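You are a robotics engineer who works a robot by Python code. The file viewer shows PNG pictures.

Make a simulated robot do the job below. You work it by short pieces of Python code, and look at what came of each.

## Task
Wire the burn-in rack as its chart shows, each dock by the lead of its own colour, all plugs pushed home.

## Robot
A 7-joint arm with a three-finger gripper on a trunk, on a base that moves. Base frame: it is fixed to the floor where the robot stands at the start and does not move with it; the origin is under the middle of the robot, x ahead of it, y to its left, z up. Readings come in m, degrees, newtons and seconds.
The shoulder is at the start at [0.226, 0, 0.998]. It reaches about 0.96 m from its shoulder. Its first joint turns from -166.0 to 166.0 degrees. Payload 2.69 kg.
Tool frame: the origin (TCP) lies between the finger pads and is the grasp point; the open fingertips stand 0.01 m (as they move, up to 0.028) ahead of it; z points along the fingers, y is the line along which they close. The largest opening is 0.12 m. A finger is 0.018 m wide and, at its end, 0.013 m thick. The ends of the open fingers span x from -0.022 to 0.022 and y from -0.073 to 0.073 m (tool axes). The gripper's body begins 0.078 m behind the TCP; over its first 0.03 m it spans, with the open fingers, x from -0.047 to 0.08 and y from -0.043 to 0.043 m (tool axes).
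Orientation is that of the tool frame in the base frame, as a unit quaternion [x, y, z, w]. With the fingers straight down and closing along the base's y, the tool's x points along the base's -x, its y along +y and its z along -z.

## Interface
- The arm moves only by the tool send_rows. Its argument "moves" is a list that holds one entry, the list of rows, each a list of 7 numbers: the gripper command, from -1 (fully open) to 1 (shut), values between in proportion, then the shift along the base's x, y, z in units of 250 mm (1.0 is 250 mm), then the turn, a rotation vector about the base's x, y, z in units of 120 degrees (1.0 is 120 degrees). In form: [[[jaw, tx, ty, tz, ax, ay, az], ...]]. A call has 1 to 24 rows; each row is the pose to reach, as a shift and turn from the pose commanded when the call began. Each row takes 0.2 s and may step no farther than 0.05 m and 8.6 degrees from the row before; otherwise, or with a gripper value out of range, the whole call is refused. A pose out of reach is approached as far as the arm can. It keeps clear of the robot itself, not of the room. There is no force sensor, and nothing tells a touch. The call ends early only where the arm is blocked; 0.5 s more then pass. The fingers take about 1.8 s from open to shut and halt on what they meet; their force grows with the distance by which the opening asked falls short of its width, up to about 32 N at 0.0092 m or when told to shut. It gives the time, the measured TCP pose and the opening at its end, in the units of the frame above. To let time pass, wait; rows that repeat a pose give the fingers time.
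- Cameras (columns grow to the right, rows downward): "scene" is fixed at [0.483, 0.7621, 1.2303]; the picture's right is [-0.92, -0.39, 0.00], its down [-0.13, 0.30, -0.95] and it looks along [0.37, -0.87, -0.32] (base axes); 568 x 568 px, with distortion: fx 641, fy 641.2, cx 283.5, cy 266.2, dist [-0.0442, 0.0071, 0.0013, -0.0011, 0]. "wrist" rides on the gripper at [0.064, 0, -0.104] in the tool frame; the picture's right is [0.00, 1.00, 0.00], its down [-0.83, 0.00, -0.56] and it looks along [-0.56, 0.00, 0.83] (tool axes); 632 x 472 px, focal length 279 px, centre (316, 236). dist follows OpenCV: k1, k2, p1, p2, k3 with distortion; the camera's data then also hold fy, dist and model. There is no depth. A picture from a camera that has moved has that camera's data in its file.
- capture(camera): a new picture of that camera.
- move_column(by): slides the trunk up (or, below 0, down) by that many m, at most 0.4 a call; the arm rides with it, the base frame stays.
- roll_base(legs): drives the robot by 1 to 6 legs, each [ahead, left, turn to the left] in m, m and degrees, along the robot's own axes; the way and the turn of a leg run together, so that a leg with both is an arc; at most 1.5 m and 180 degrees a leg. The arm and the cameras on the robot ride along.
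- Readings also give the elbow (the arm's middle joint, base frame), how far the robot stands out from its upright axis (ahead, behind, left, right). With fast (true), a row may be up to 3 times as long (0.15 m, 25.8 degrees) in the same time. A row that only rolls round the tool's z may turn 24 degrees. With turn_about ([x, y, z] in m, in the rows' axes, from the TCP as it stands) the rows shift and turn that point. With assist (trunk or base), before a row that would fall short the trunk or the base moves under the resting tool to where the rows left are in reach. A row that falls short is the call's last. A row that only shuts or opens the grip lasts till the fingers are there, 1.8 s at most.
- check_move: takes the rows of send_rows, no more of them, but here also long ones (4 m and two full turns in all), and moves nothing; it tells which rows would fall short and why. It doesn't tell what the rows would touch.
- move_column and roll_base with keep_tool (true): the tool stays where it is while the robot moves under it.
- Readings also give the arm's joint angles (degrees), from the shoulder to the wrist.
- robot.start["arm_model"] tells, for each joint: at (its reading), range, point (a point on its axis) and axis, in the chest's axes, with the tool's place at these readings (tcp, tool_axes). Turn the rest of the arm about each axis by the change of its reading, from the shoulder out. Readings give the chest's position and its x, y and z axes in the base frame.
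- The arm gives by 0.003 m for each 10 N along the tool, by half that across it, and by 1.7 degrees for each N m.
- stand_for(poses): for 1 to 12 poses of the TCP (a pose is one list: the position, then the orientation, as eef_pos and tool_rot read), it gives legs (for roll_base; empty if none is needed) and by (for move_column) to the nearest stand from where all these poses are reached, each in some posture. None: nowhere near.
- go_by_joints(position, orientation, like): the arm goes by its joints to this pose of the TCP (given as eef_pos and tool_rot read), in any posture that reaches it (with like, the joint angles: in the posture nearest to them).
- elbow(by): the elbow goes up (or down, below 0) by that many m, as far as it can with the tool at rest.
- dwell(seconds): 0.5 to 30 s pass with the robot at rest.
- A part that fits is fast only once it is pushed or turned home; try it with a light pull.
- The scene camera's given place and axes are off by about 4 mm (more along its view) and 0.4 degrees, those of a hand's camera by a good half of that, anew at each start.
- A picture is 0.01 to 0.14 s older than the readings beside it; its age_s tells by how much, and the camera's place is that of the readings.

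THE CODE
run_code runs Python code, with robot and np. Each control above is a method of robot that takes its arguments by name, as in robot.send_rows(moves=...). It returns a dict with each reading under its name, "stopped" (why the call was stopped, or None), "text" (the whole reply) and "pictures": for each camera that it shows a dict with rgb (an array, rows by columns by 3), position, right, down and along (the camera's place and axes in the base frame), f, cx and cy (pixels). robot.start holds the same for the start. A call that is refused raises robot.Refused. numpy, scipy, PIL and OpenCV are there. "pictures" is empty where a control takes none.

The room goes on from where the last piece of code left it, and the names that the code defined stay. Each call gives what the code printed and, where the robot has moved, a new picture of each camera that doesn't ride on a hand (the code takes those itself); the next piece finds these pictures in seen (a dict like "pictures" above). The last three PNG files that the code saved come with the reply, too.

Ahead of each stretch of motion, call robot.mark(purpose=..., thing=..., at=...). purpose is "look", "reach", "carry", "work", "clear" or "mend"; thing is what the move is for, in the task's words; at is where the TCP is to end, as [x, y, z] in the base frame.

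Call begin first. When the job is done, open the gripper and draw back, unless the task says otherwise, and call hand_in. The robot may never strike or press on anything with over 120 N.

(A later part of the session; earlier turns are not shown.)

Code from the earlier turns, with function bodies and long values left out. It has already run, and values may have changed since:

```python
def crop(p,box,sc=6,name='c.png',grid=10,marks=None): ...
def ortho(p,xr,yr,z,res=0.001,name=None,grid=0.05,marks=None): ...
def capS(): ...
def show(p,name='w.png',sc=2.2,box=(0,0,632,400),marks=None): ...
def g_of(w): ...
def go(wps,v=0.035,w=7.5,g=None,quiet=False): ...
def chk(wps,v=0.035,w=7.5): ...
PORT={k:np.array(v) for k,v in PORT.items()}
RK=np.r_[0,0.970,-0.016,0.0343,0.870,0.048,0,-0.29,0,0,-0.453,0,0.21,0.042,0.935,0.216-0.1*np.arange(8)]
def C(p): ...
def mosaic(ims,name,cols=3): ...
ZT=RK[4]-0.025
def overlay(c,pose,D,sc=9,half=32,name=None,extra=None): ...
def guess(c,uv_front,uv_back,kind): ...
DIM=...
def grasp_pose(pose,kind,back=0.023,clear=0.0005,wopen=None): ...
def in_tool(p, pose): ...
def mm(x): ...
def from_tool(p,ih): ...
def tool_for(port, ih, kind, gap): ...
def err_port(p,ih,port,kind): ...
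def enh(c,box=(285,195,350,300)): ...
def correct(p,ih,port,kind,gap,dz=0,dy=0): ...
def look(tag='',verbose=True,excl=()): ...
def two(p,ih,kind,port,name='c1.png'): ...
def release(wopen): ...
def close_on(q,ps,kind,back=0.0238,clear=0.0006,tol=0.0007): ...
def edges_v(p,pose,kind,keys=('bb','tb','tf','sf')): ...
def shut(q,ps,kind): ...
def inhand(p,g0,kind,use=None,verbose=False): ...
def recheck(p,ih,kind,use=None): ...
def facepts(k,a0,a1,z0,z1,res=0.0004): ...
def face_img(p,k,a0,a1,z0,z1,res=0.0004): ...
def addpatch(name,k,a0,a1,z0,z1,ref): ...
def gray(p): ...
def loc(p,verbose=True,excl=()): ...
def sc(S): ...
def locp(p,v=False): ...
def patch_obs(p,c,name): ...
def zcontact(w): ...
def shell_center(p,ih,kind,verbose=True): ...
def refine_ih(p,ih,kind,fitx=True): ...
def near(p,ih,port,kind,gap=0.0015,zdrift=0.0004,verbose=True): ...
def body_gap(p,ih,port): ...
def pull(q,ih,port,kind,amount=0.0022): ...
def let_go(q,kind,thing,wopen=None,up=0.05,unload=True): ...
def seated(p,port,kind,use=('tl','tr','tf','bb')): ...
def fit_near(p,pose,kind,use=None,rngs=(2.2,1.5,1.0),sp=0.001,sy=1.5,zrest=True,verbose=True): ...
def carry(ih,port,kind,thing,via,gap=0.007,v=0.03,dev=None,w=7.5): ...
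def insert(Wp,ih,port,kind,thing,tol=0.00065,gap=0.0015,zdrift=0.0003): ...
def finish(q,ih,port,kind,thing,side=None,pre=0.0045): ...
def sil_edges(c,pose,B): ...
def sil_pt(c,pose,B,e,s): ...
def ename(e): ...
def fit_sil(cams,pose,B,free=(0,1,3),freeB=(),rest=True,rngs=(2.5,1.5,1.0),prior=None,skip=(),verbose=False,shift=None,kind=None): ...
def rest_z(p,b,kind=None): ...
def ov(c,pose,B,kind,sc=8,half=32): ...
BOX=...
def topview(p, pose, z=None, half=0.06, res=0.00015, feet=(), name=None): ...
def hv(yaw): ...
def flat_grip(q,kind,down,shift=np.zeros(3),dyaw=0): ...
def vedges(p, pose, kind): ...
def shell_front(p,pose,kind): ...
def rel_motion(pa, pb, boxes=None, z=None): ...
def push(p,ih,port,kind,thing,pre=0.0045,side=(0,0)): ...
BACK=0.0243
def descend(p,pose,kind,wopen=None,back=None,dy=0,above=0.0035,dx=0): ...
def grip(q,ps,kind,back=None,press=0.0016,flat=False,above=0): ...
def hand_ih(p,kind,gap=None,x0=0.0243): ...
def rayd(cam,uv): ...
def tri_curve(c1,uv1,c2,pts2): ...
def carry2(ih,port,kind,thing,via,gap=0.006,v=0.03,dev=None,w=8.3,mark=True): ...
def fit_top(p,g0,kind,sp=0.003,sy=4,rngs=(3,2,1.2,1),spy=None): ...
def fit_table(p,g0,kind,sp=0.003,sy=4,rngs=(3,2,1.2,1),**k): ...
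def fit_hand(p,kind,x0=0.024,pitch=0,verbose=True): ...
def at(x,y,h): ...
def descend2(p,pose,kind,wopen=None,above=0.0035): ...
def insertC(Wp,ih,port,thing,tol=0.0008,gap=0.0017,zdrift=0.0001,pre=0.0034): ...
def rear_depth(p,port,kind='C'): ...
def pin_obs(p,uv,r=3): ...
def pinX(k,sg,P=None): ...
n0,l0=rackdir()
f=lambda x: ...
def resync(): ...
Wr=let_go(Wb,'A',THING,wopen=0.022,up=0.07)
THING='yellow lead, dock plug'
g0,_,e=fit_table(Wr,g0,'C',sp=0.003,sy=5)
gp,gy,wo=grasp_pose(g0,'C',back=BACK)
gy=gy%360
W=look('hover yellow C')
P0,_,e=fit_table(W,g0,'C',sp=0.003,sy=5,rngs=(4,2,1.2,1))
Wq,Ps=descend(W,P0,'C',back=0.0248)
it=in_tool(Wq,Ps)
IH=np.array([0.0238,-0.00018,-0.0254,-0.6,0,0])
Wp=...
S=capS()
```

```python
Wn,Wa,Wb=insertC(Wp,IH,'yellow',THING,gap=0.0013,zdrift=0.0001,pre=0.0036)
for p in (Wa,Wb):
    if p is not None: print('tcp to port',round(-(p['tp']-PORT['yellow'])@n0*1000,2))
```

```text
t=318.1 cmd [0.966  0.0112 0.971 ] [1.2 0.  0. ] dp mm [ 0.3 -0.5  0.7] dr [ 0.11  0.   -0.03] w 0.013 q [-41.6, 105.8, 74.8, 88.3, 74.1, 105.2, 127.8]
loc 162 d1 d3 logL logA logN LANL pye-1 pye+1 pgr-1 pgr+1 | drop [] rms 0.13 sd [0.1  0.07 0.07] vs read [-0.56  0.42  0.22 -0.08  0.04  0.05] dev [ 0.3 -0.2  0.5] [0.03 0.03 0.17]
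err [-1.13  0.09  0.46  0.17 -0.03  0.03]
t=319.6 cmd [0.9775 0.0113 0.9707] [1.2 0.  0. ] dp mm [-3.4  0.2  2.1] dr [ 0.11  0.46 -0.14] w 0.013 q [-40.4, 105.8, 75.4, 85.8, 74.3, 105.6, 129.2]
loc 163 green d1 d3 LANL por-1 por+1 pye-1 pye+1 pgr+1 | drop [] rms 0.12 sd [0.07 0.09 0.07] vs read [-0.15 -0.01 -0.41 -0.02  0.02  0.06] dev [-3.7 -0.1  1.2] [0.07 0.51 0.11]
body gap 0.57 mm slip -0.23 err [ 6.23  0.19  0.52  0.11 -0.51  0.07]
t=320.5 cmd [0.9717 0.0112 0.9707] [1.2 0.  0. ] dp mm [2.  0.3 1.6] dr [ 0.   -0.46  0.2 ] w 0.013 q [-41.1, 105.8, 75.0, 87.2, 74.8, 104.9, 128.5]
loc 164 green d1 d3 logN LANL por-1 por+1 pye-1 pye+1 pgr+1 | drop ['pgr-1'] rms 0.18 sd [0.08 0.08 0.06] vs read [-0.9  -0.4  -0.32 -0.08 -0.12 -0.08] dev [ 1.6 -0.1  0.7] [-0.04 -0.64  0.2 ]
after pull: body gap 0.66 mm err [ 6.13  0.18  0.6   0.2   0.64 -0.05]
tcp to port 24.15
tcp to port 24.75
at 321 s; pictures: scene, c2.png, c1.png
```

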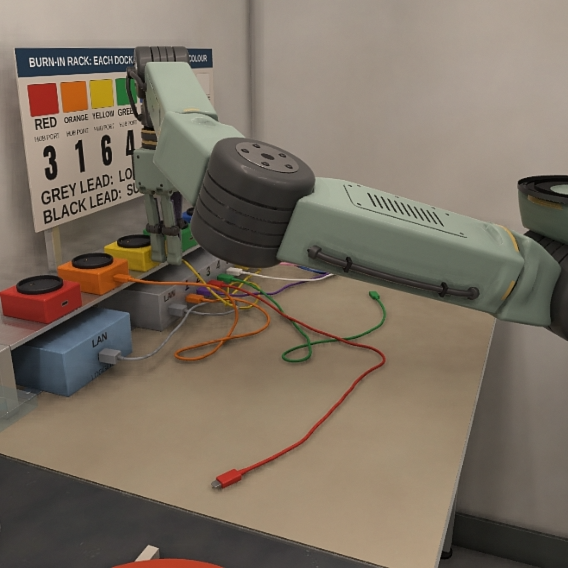

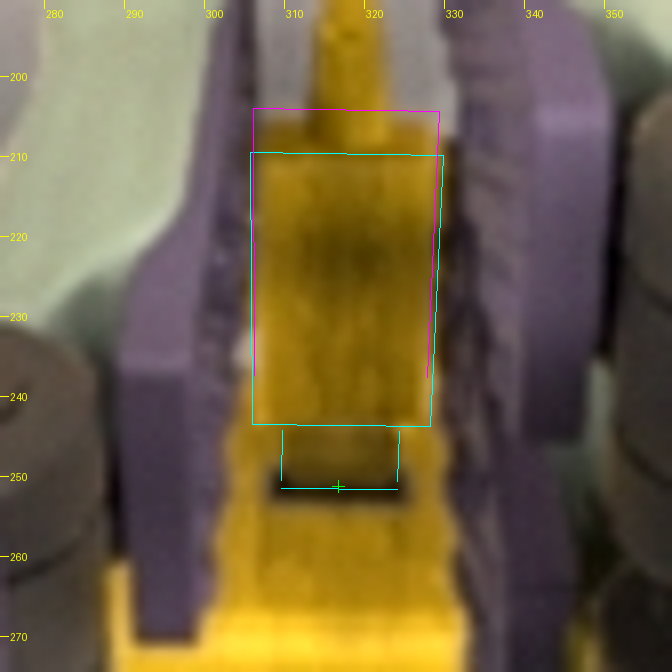

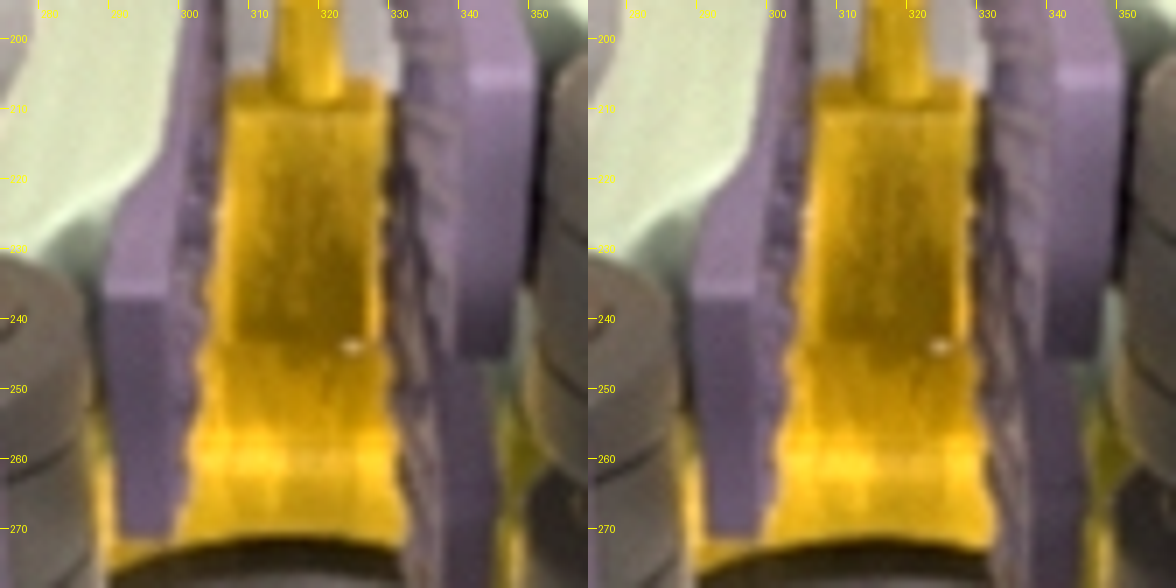

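```python
Wr=let_go(Wb,'C',THING,up=0.04); seated(Wr,'yellow','C',use=('tl','tr','bb'))
THING='red lead, dock plug'; c=sc(capS())
g0=guess(c,(218.8,479.3),(236.5,470.3),'C'); print(g0); gp,gy,wo=grasp_pose(g0,'C',back=BACK)
robot.mark(purpose='reach',thing=THING,at=list(map(float,gp)))
go([([0.90,0.08,1.012],10),([0.79,0.23,0.98],42),(gp+[0,0,0.05],gy)],g=g_of(0.0215),v=0.038,w=8.5)
W=look('hover red C'); show(W,'w.png')
P0,_,e=fit_table(W,g0,'C',sp=0.006,sy=8,rngs=(6,4,2,1.2,1)); print(P0,e)
mosaic([ov(enh(C(W)),P0,BOX['C'],'C',8,42),topview(W,P0,feet=[(0,0,0.0215)],res=0.00018)],'c1.png',2)
```

```text
loc 165 red green blue d1 LANN pre-1 pre+1 pye-1 pye+1 pgr-1 pgr+1 pbl-1 pbl+1 | drop [] rms 0.16 sd [0.08 0.08 0.06] vs read [-0.37  0.3   0.31  0.08 -0.06 -0.02] dev [ 1.1 -0.1  0.9] [-0.16 -0.09 -0.26]
   [(0, 'tl', 0.16), (0, 'tl', 0.13), (0, 'tr', -0.16), (0, 'tr', -0.26), (0, 'bb', 0.0)]
yellow seated gap -1.37 side 0.15 yaw -0.3 e 0.17
len 0.0205
[ 0.7283  0.3283  0.8519 63.9531  0.      0.    ]
t=325.0 cmd [0.7177 0.3065 0.9271] [64.  0.  0.] dp mm [-0.1 -0.6 -0.2] dr [-0.28  0.23 -0.1 ] w 0.0202 q [-107.1, 104.3, 70.4, 122.5, 66.9, 98.1, 96.7]
loc 166  | drop [] rms 0.00 sd [0.5 0.5 0.5] vs read [0. 0. 0. 0. 0. 0.] dev [ 0.6 -0.4 -0.5] [-0.23  0.13 -0.04]
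   0x:RD=0.14 0x:RD=0.04 0x:LT=-0.13 0x:LT=-0.05 0y:BD=-0.99 0y:BD=-0.72 0y:FT=0.44 0y:FT=0.26 sd [0.21 0.26 1.08] shift [[0.0, 0.0]]
[ 0.7283  0.3293  0.8519 61.3916  0.      0.    ] 0.4731602804545867
at 325 s; pictures: scene, w.png, c1.png
```

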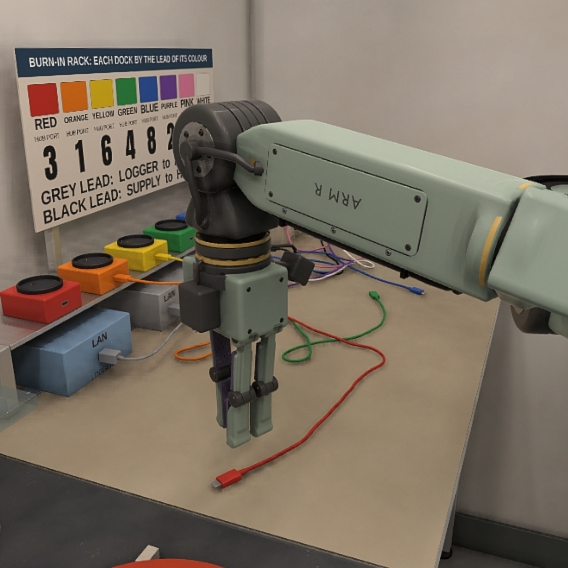

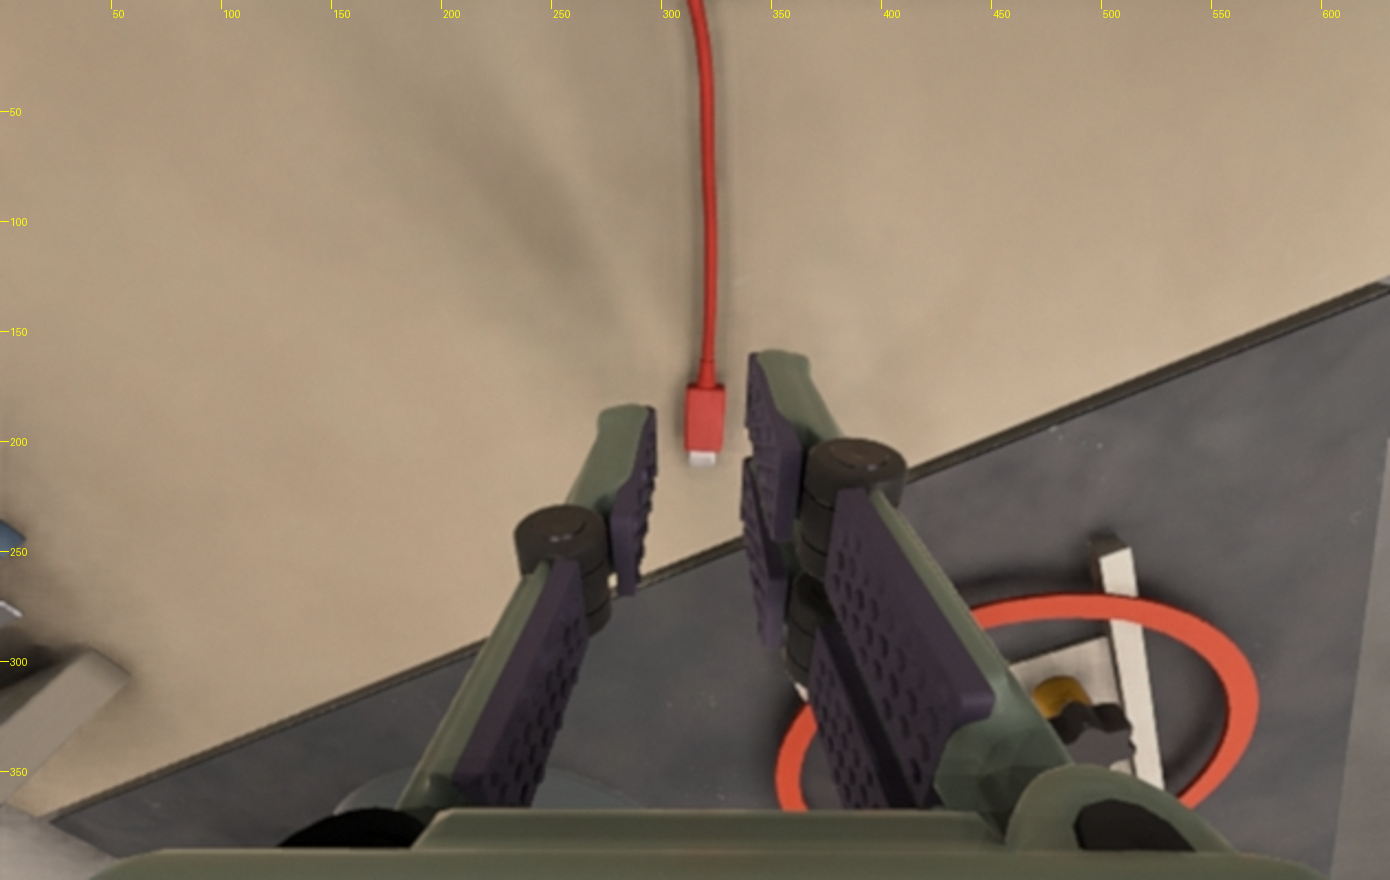

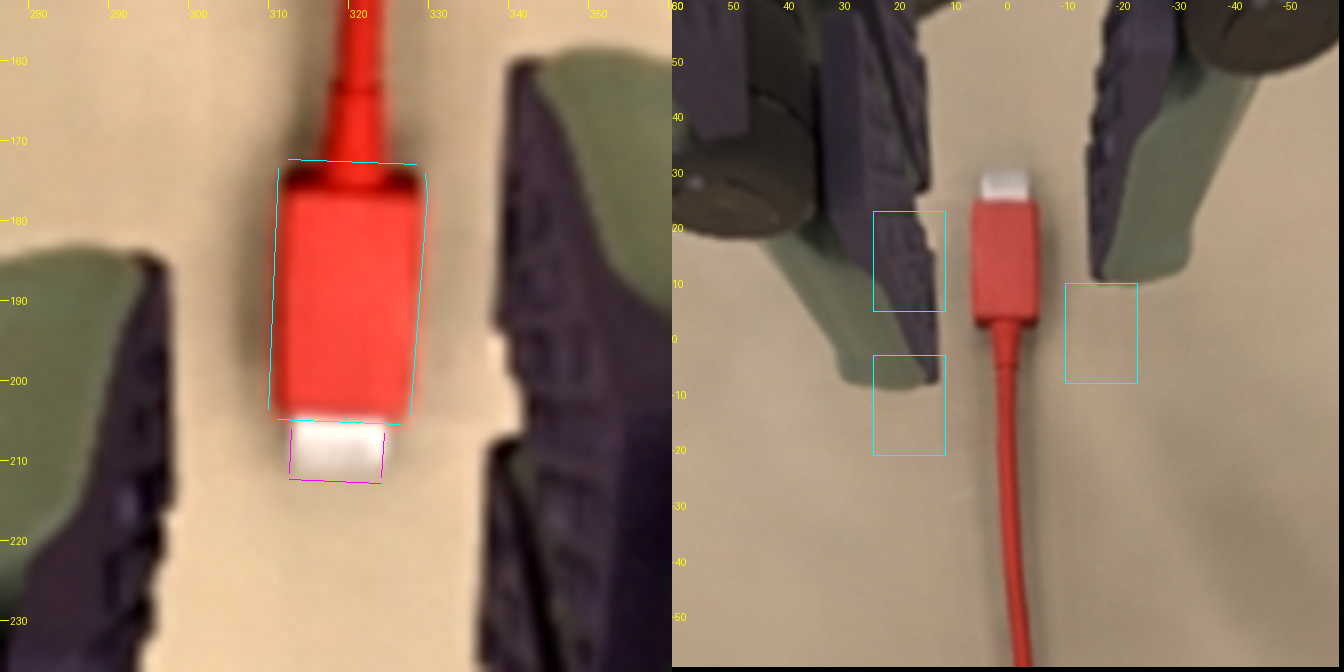

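```python
overlay(enh(C(Wr)),np.r_[PORT['yellow'],np.degrees(RK[0]),0,0],DIM['C'],8,42,None).save('c2.png')
Wq,Ps=descend(W,P0,'C',back=0.0248)
it=in_tool(Wq,Ps)
if abs(it[1])<0.003 and abs(it[3])<6 and abs(it[0]-BACK)<0.004:
    if abs(it[3])<3: Ps[3]-=it[3]
    Wg,IH0=grip(Wq,Ps,'C',press=0.0016,back=0.0248); IH=hand_ih(Wg,'C',0.0003)
else: show(Wq,'w.png')
```

```text
t=325.8 cmd [0.7158 0.3079 0.8816] [61.4  0.   0. ] dp mm [0.4 0.4 0.1] dr [-0.12  0.2  -0.31] w 0.0202 q [-107.7, 101.3, 76.0, 125.6, 72.4, 94.7, 98.8]
loc 167  | drop [] rms 0.00 sd [0.5 0.5 0.5] vs read [0. 0. 0. 0. 0. 0.] dev [1.3 0.5 0.2] [-0.09  0.16 -0.21]
   0x:RT=-0.08 0x:RT=0.19 0x:LT=0.53 0x:LT=-0.31 0y:BD=-0.55 0y:BD=-0.88 0y:FT=0.73 0y:FT=0.58 0z:BR=-0.07 0z:BL=-0.10 sd [0.26 0.33 0.73] shift [[0.0, 0.0]]
plug in tool [ 23.93   0.19 -29.81   1.79   0.15  -0.1 ] e 0.49 above contact 4.3 mm
t=327.6 cmd [0.7152 0.3068 0.8751] [61.4  0.   0. ] dp mm [0.5 0.8 1.6] dr [ 0.1   0.06 -0.05] w 0.0125 q [-107.9, 101.0, 76.4, 126.2, 73.1, 94.3, 98.3]
loc 168  | drop [] rms 0.00 sd [0.5 0.5 0.5] vs read [0. 0. 0. 0. 0. 0.] dev [0.4 0.5 1.8] [0.12 0.   0.02]
tip gap 0.00 by reading before: 4.86, commanded down 6.46
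   0x:RT=0.00 0x:RT=-0.22 0x:LT=-0.02 0x:LT=0.28 0y:BD=-1.41 0y:FT=0.12 0y:FT=-0.01 sd [0.2  0.14 0.87] shift [[0.0, 0.0]]
in hand [ 24.43   0.03 -25.06  -0.14  -0.11  -0.06] e 0.55
edges {'bb': array([206.58,   9.87]), 'tb': array([210.24,  11.71]), 'tf': array([244.58,  56.65])}
   0x:RT=-0.02 0x:RT=-0.23 0x:LT=0.01 0x:LT=0.35 0y:BD=-1.36 0y:FT=0.09 0y:FT=-0.02 sd [0.21 0.15 0.9 ] shift [[0.0, 0.0]]
in hand [ 24.63  -0.01 -25.36  -0.28  -0.11  -0.06] e 0.54
shell centre y 0.11 mm at x 28.3, width 8.10, strength 33
ih [ 24.28   0.03 -25.36   0.11   0.     0.  ]
at 328 s; pictures: scene, c2.png, g.png
```

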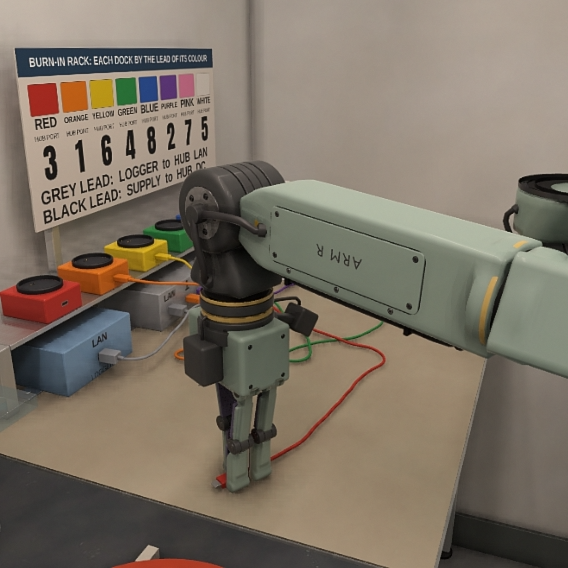

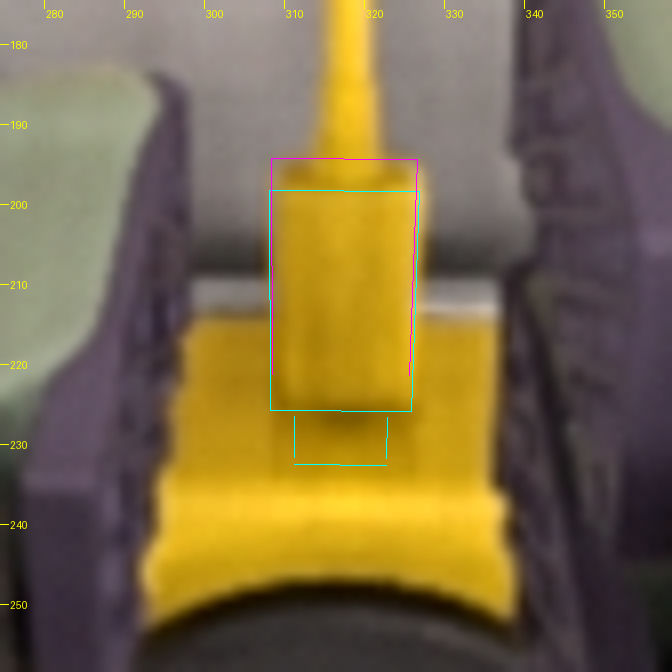

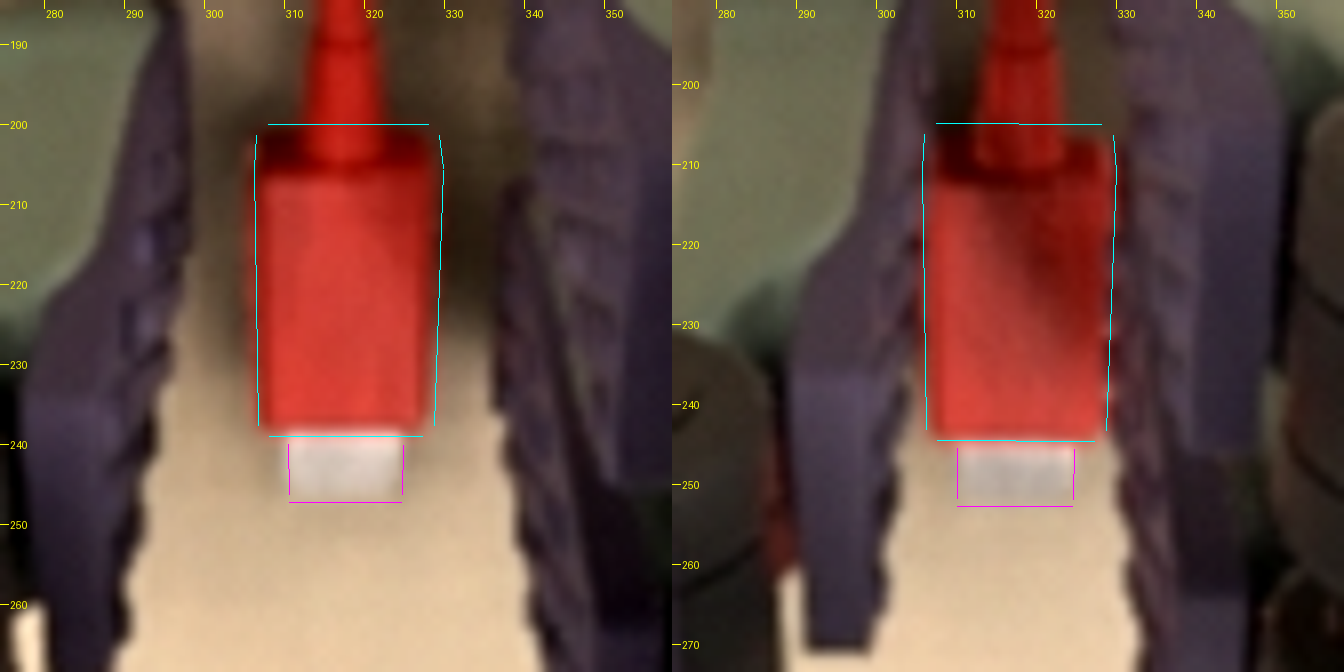

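```python
IH=np.array([0.0244,-0.00005,-0.0255,-0.3,0,0])
Wp=carry(IH,'red','C',THING,[([0.719,0.305,0.897],60),([0.775,0.28,0.95],35),([0.855,0.235,0.98],10),([0.915,0.213,0.977],1.5)],w=8.5,gap=0.006,v=0.035)
show(Wp,'w.png'); two(Wp,IH,'C','red')
S=capS(); ortho(sc(S),(0.5,1.05),(-0.65,0.38),ZT+0.003,0.0008,'o.png')
```

```text
t=330.4 cmd [0.9593 0.2109 0.9704] [0.9 0.  0. ] dp mm [ 0.2 -0.2  2.5] dr [ 0.23 -0.11 -0.53] w 0.0125 q [-61.6, 105.8, 75.7, 85.3, 75.0, 104.9, 151.8]
loc 169 red logL logA logN LANL pre-1 pre+1 por-1 por+1 | drop [] rms 0.16 sd [0.12 0.06 0.13] vs read [-0.32 -0.61 -0.83 -0.05  0.08 -0.03] dev [-0.1 -1.   1.1] [ 0.1  -0.13 -0.39]
err [-5.57 -1.18  0.35 -0.39  0.13  0.1 ]
at 330 s; pictures: scene, w.png, c1.png, o.png
```

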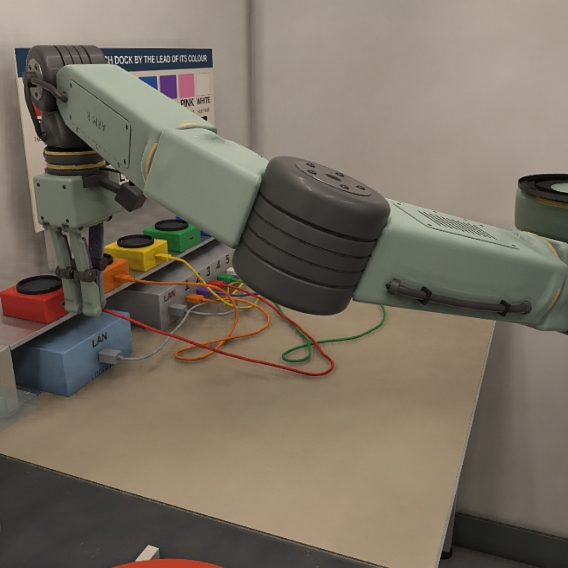

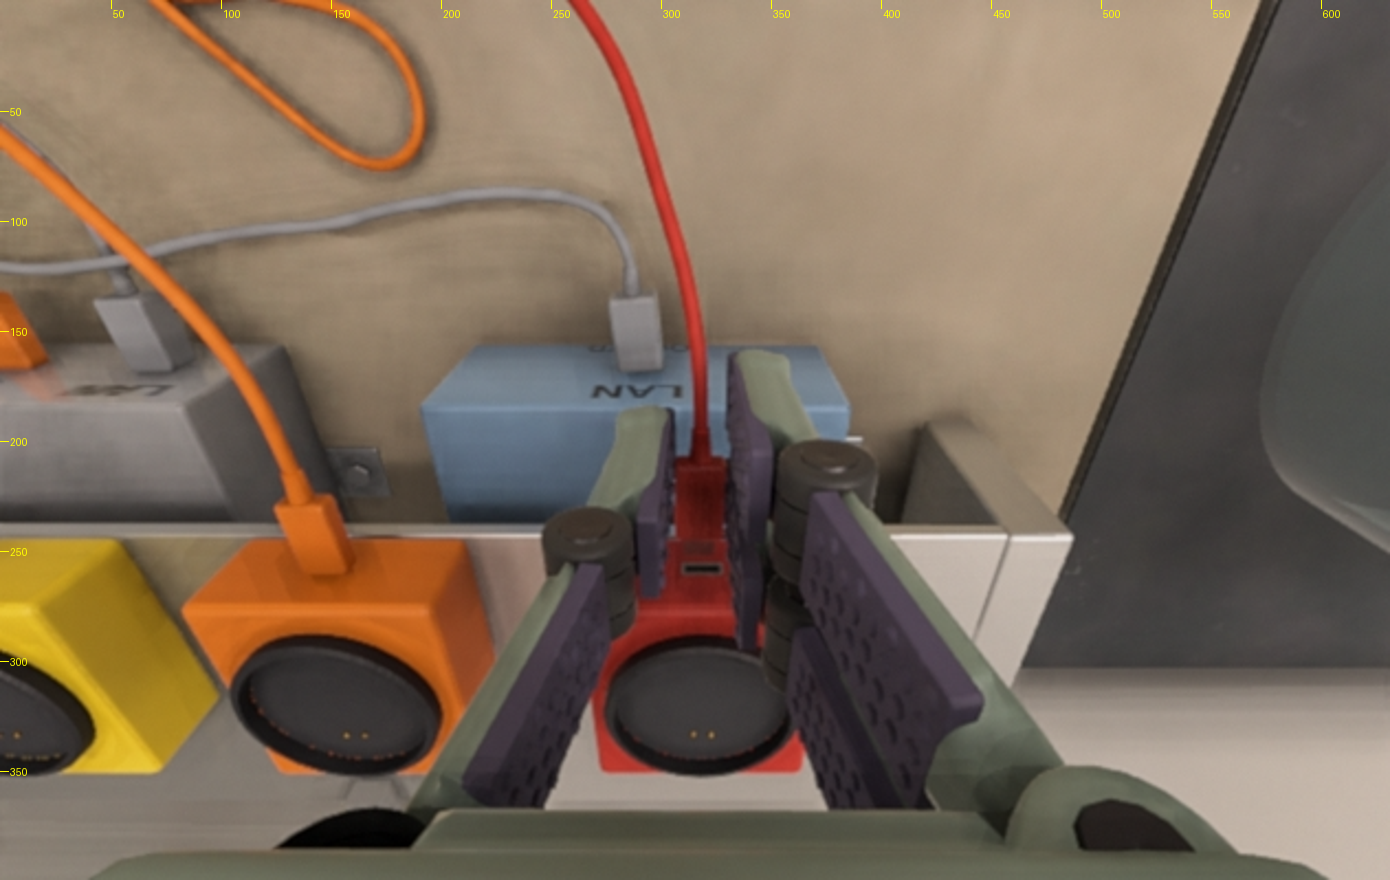

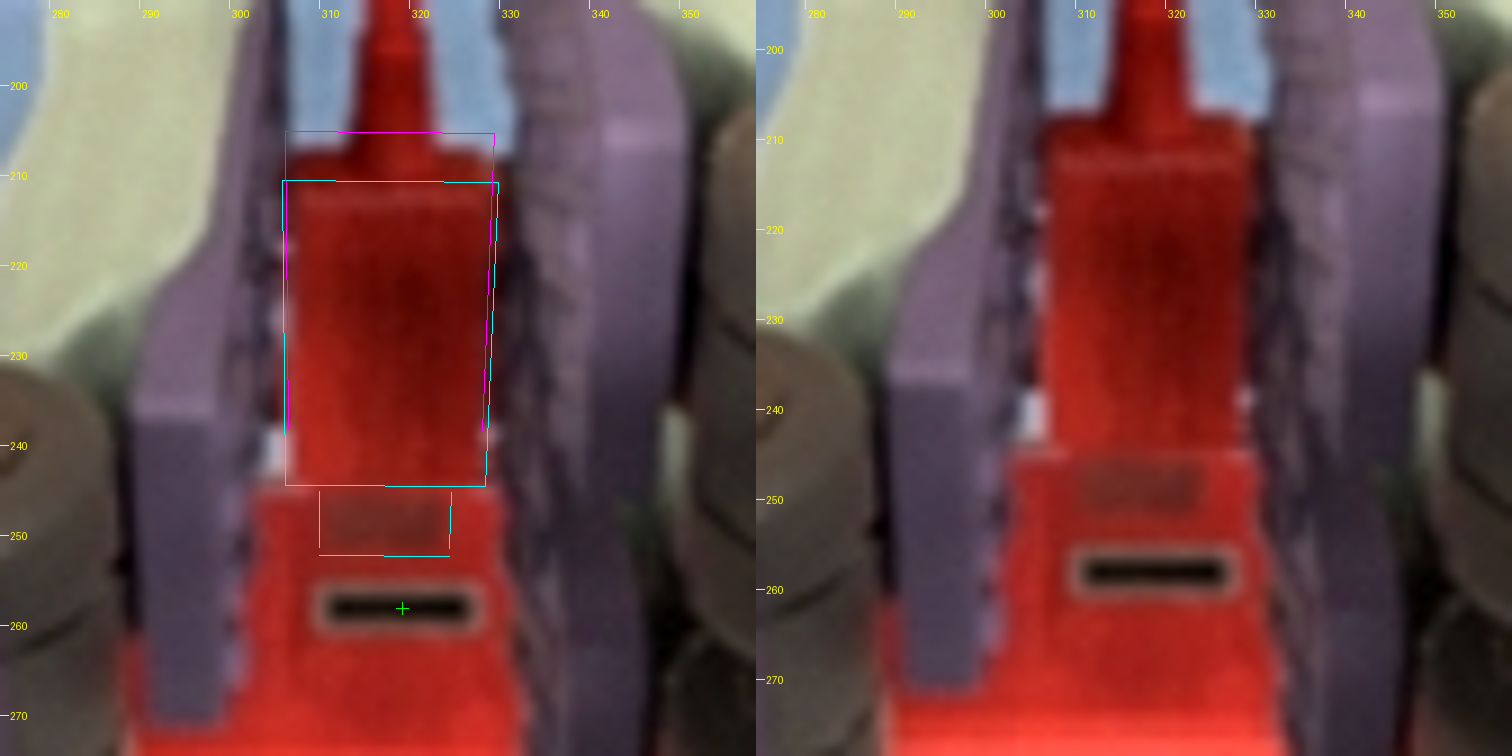

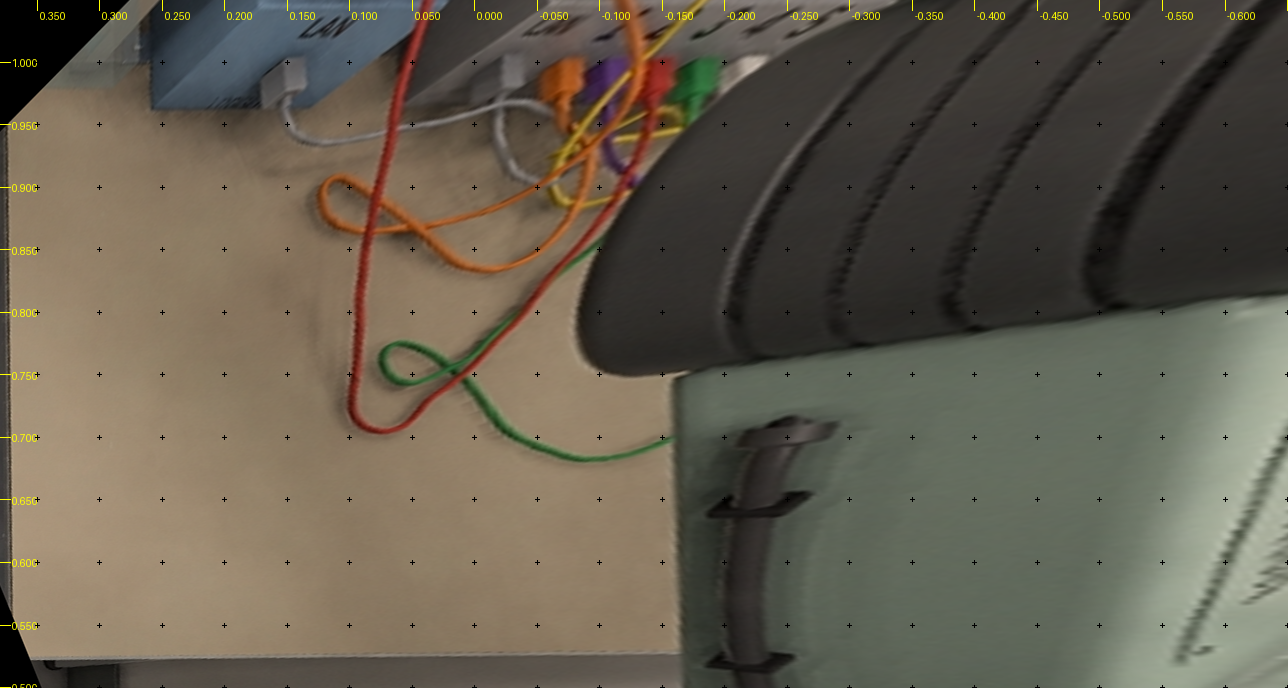

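```python
Wn,Wa,Wb=insertC(Wp,IH,'red',THING,gap=0.0014,zdrift=-0.0001,pre=0.0036)
for p in (Wa,Wb):
    if p is not None: print('tcp to port',round(-(p['tp']-PORT['red'])@n0*1000,2))
```

```text
t=331.4 cmd [0.9635 0.2122 0.9702] [0.9 0.  0. ] dp mm [ 0.3 -0.7  1.4] dr [ 0.12 -0.11 -0.42] w 0.0125 q [-61.1, 105.8, 76.0, 84.3, 75.3, 104.9, 152.3]
loc 170 logL logA logN LANL por-1 por+1 | drop [] rms 0.09 sd [0.14 0.09 0.22] vs read [-0.53  0.09 -0.21 -0.05  0.16 -0.06] dev [-0.2 -0.7  0.9] [ 0.06 -0.05 -0.34]
err [-1.54  0.35 -0.12 -0.34  0.05  0.06]
t=332.9 cmd [0.9754 0.212  0.9703] [0.9 0.  0. ] dp mm [-4.5 -1.2  1.5] dr [-0.    0.57 -0.53] w 0.0125 q [-59.3, 105.9, 76.8, 81.5, 75.5, 105.5, 153.5]
loc 171 logL logA logN LANL pre-1 pre+1 por-1 por+1 | drop [] rms 0.12 sd [0.13 0.07 0.17] vs read [-0.61  0.38  0.5   0.05  0.11  0.05] dev [-4.4 -0.4  1.7] [ 0.07  0.63 -0.34]
body gap 0.87 mm slip 0.41 err [ 5.93  0.33  0.39 -0.34 -0.63  0.07]
t=333.8 cmd [0.9688 0.2119 0.9703] [0.9 0.  0. ] dp mm [ 1.7 -1.2  1. ] dr [ 0.01 -0.69 -0.3 ] w 0.0125 q [-60.2, 105.8, 76.3, 83.1, 75.8, 104.5, 152.8]
loc 172 logL logA logN pre-1 pre+1 por-1 por+1 | drop [] rms 0.11 sd [0.13 0.1  0.16] vs read [-0.56  0.05 -0.23 -0.03  0.08  0.1 ] dev [ 1.8 -0.5  0.8] [ 0.06 -0.61 -0.13]
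after pull: body gap 0.77 mm err [ 6.03  0.3   0.14 -0.13  0.61  0.06]
tcp to port 24.99
tcp to port 25.44
at 334 s; pictures: scene, c2.png, c1.png
```

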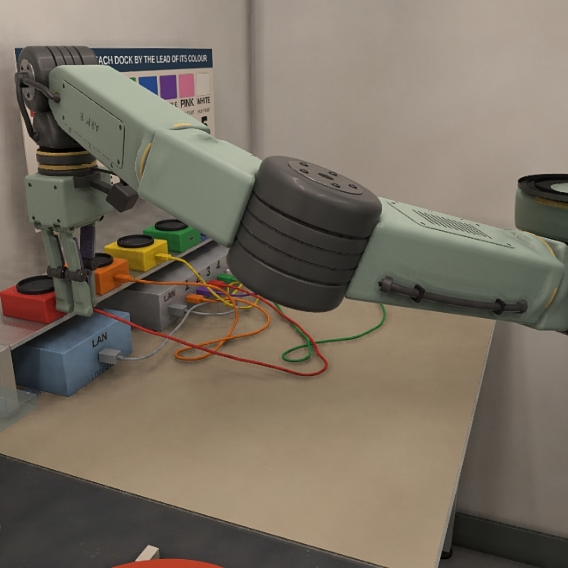

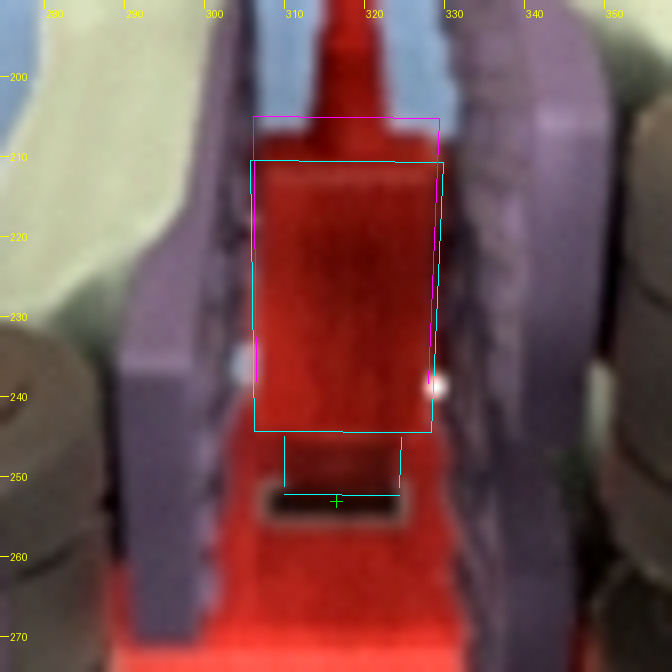

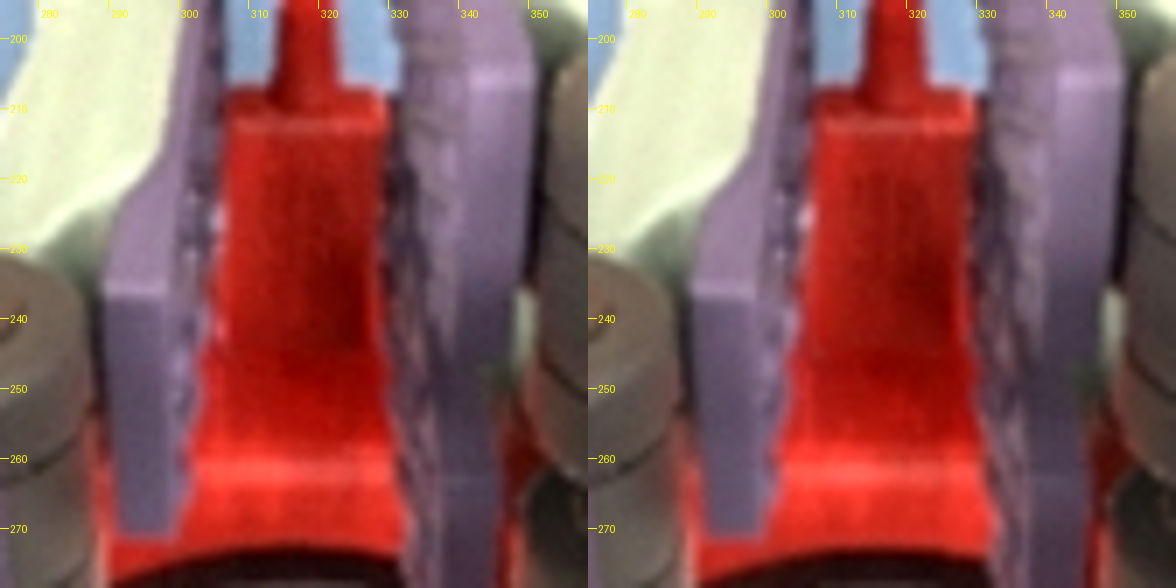

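```python
Wr=let_go(Wb,'C',THING,up=0.04); seated(Wr,'red','C',use=('tl','tr','bb'))
THING='green lead, dock plug'
g0=np.array([0.729,-0.203,ZT+0.003,-60,0,0]); gp,gy,wo=grasp_pose(g0,'C',back=BACK)
robot.mark(purpose='reach',thing=THING,at=list(map(float,gp)))
via=[([0.90,0.15,1.012],-3),([0.79,-0.04,0.98],-30),(gp+[0,0,0.05],gy)]
r=chk(via); assert 'every row' in r['text']
go(via,g=g_of(0.0215),v=0.04,w=8.5)
W=look('hover green C'); show(W,'w.png')
P0,_,e=fit_table(W,g0,'C',sp=0.006,sy=8,rngs=(6,4,2,1.2,1)); print(P0,e)
mosaic([ov(enh(C(W)),P0,BOX['C'],'C',8,42),topview(W,P0,feet=[(0,0,0.0215)],res=0.00018)],'c1.png',2)
```

```text
loc 173 logL logA logN LANL pre-1 pre+1 por-1 por+1 pye-1 pye+1 | drop [] rms 0.17 sd [0.17 0.13 0.2 ] vs read [-0.73 -0.14 -0.48 -0.1  -0.01 -0.  ] dev [ 0.5 -0.   0.4] [-0.08 -0.29 -0.27]
   [(0, 'tl', -0.33), (0, 'tl', -0.17), (0, 'tr', 0.9), (0, 'tr', 0.17), (0, 'bb', 0.0)]
red seated gap -0.20 side 0.91 yaw 4.4 e 0.44
every row is in reach
t=338.8 cmd [ 0.7168 -0.182   0.9271] [-60.   0.   0.] dp mm [-1.5 -2.7  0.2] dr [ 0.2  -0.11 -0.51] w 0.0212 q [-25.7, 108.1, 71.4, 124.3, 64.6, 94.5, 137.8]
loc 174 d6 | drop [] rms 0.02 sd [0.48 0.4  0.4 ] vs read [-0.09  0.51 -0.42  0.01  0.08  0.09] dev [-0.9 -2.3  0.3] [ 0.13 -0.04 -0.27]
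   0x:RT=0.53 0x:RT=0.13 0x:LT=-0.13 0x:LT=-0.70 0y:BD=-0.68 0y:BD=-0.91 0y:FT=0.50 0y:FT=0.24 sd [0.3  0.26 1.41] shift [[0.0, 0.0]]
[  0.7284  -0.2048   0.8519 -55.7273   0.       0.    ] 0.548175403876509
at 339 s; pictures: scene, w.png, c1.png
```

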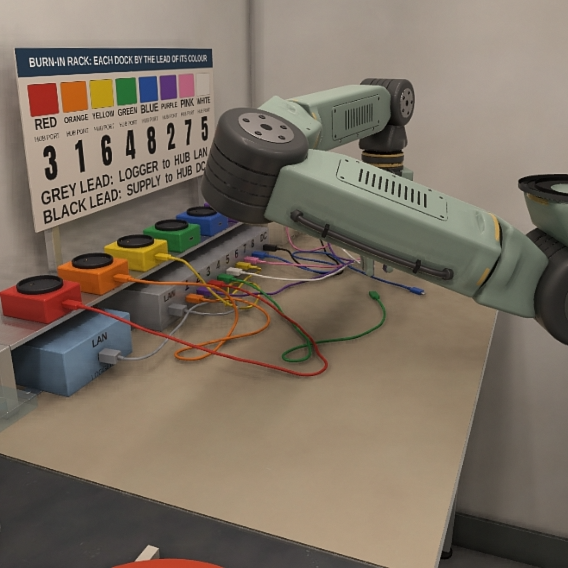

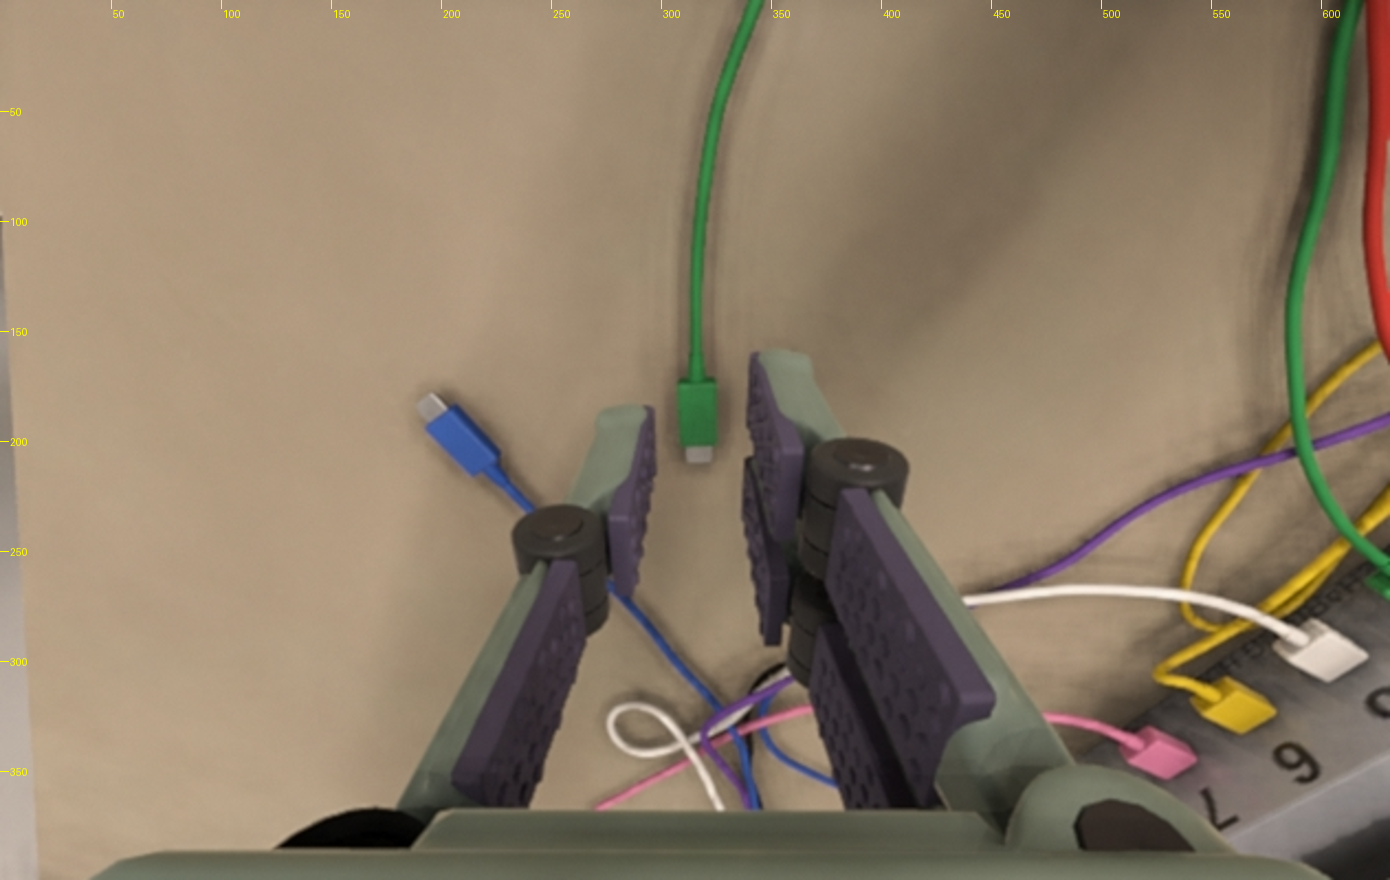

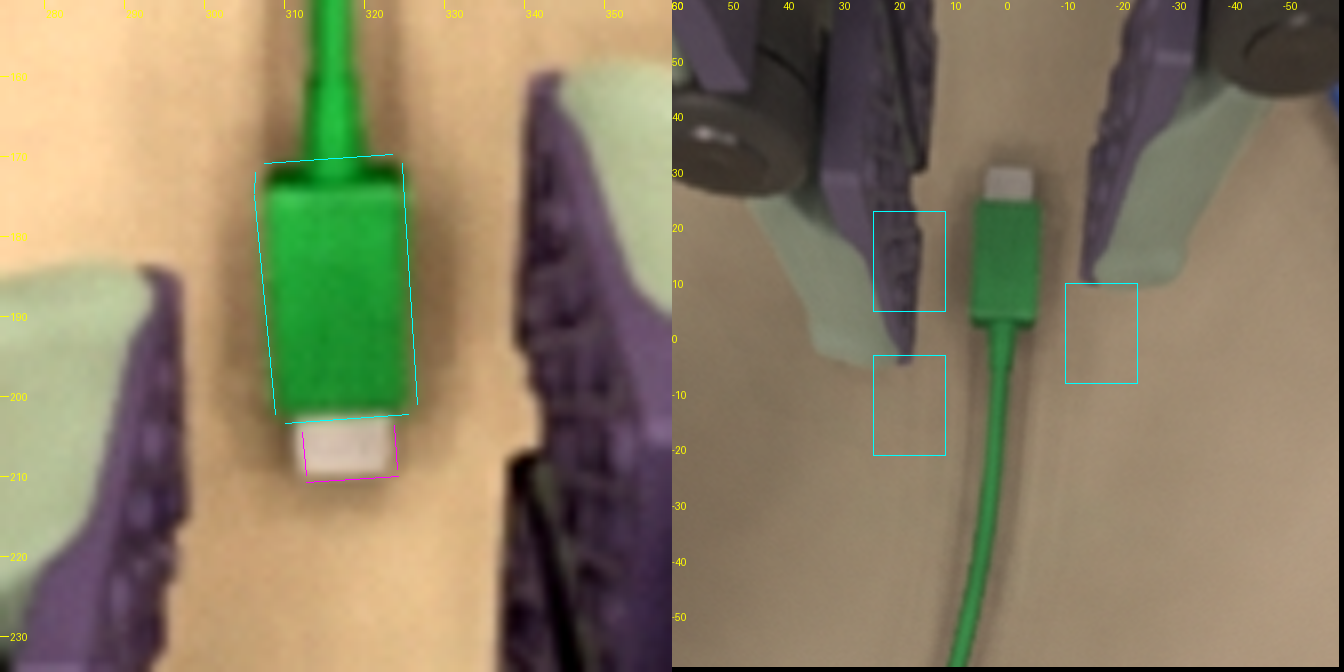

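```python
overlay(enh(C(Wr)),np.r_[PORT['red'],np.degrees(RK[0]),0,0],DIM['C'],8,42,None).save('c2.png')
P0[3]=-58
Wq,Ps=descend(W,P0,'C',back=0.0246)
it=in_tool(Wq,Ps)
if abs(it[1])<0.003 and abs(it[3])<6 and abs(it[0]-BACK)<0.004:
    if abs(it[3])<3: Ps[3]-=it[3]
    Wg,IH0=grip(Wq,Ps,'C',flat=True,back=0.0246); IH=hand_ih(Wg,'C',0.0003)
else: show(Wq,'w.png')
```

```text
t=339.9 cmd [ 0.7163 -0.1817  0.8808] [-58.   0.   0.] dp mm [-0.2 -0.5  0.1] dr [ 0.1  -0.06 -0.15] w 0.0212 q [-26.0, 105.4, 77.1, 127.6, 70.0, 90.6, 134.7]
loc 175  | drop [] rms 0.00 sd [0.5 0.5 0.5] vs read [0. 0. 0. 0. 0. 0.] dev [-0.1 -0.7  0.1] [ 0.07 -0.04 -0.04]
   0x:RT=-0.32 0x:RT=0.50 0x:LT=0.14 0x:LT=-0.23 0y:BD=0.74 0y:FT=-0.02 0y:FT=0.02 0z:BR=0.16 0z:BL=-0.09 sd [0.22 0.16 0.89] shift [[0.0, 0.0]]
plug in tool [ 24.7   -1.95 -29.     1.59   0.04  -0.07] e 0.34 above contact 3.4 mm
t=342.2 cmd [ 0.7146 -0.1827  0.8744] [-58.   0.   0.] dp mm [2.6 0.3 2.2] dr [-0.16 -0.04 -0.31] w 0.0129 q [-25.9, 105.1, 77.5, 128.0, 70.6, 90.2, 134.4]
loc 176  | drop [] rms 0.00 sd [0.5 0.5 0.5] vs read [0. 0. 0. 0. 0. 0.] dev [ 1.8 -1.   2.5] [-0.17 -0.06 -0.16]
tip gap -0.01 by reading before: 4.00, commanded down 5.60
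   0x:RT=0.17 0x:RT=0.04 0x:LT=-0.20 0x:LT=-0.05 0y:BD=-0.98 0y:BD=-0.57 0y:FT=0.13 0y:FT=0.30 sd [0.15 0.15 0.84] shift [[0.0, 0.0]]
in hand [ 24.81  -0.12 -25.11  -0.86  -0.17   0.04] e 0.43
edges {'bb': array([206.43,  12.45]), 'tb': array([212.02,  10.8 ]), 'tf': array([244.95,  45.8 ])}
   0x:RT=0.15 0x:RT=0.01 0x:LT=-0.17 0x:LT=-0.03 0y:BD=-0.90 0y:BD=-0.50 0y:FT=0.10 0y:FT=0.28 sd [0.14 0.14 0.81] shift [[0.0, 0.0]]
in hand [ 25.02  -0.12 -25.43  -0.83  -0.17   0.04] e 0.39
shell centre y -0.04 mm at x 28.7, width 8.30, strength 79
ih [ 24.67  -0.09 -25.43  -0.29   0.     0.  ]
at 342 s; pictures: scene, c2.png, g.png
```

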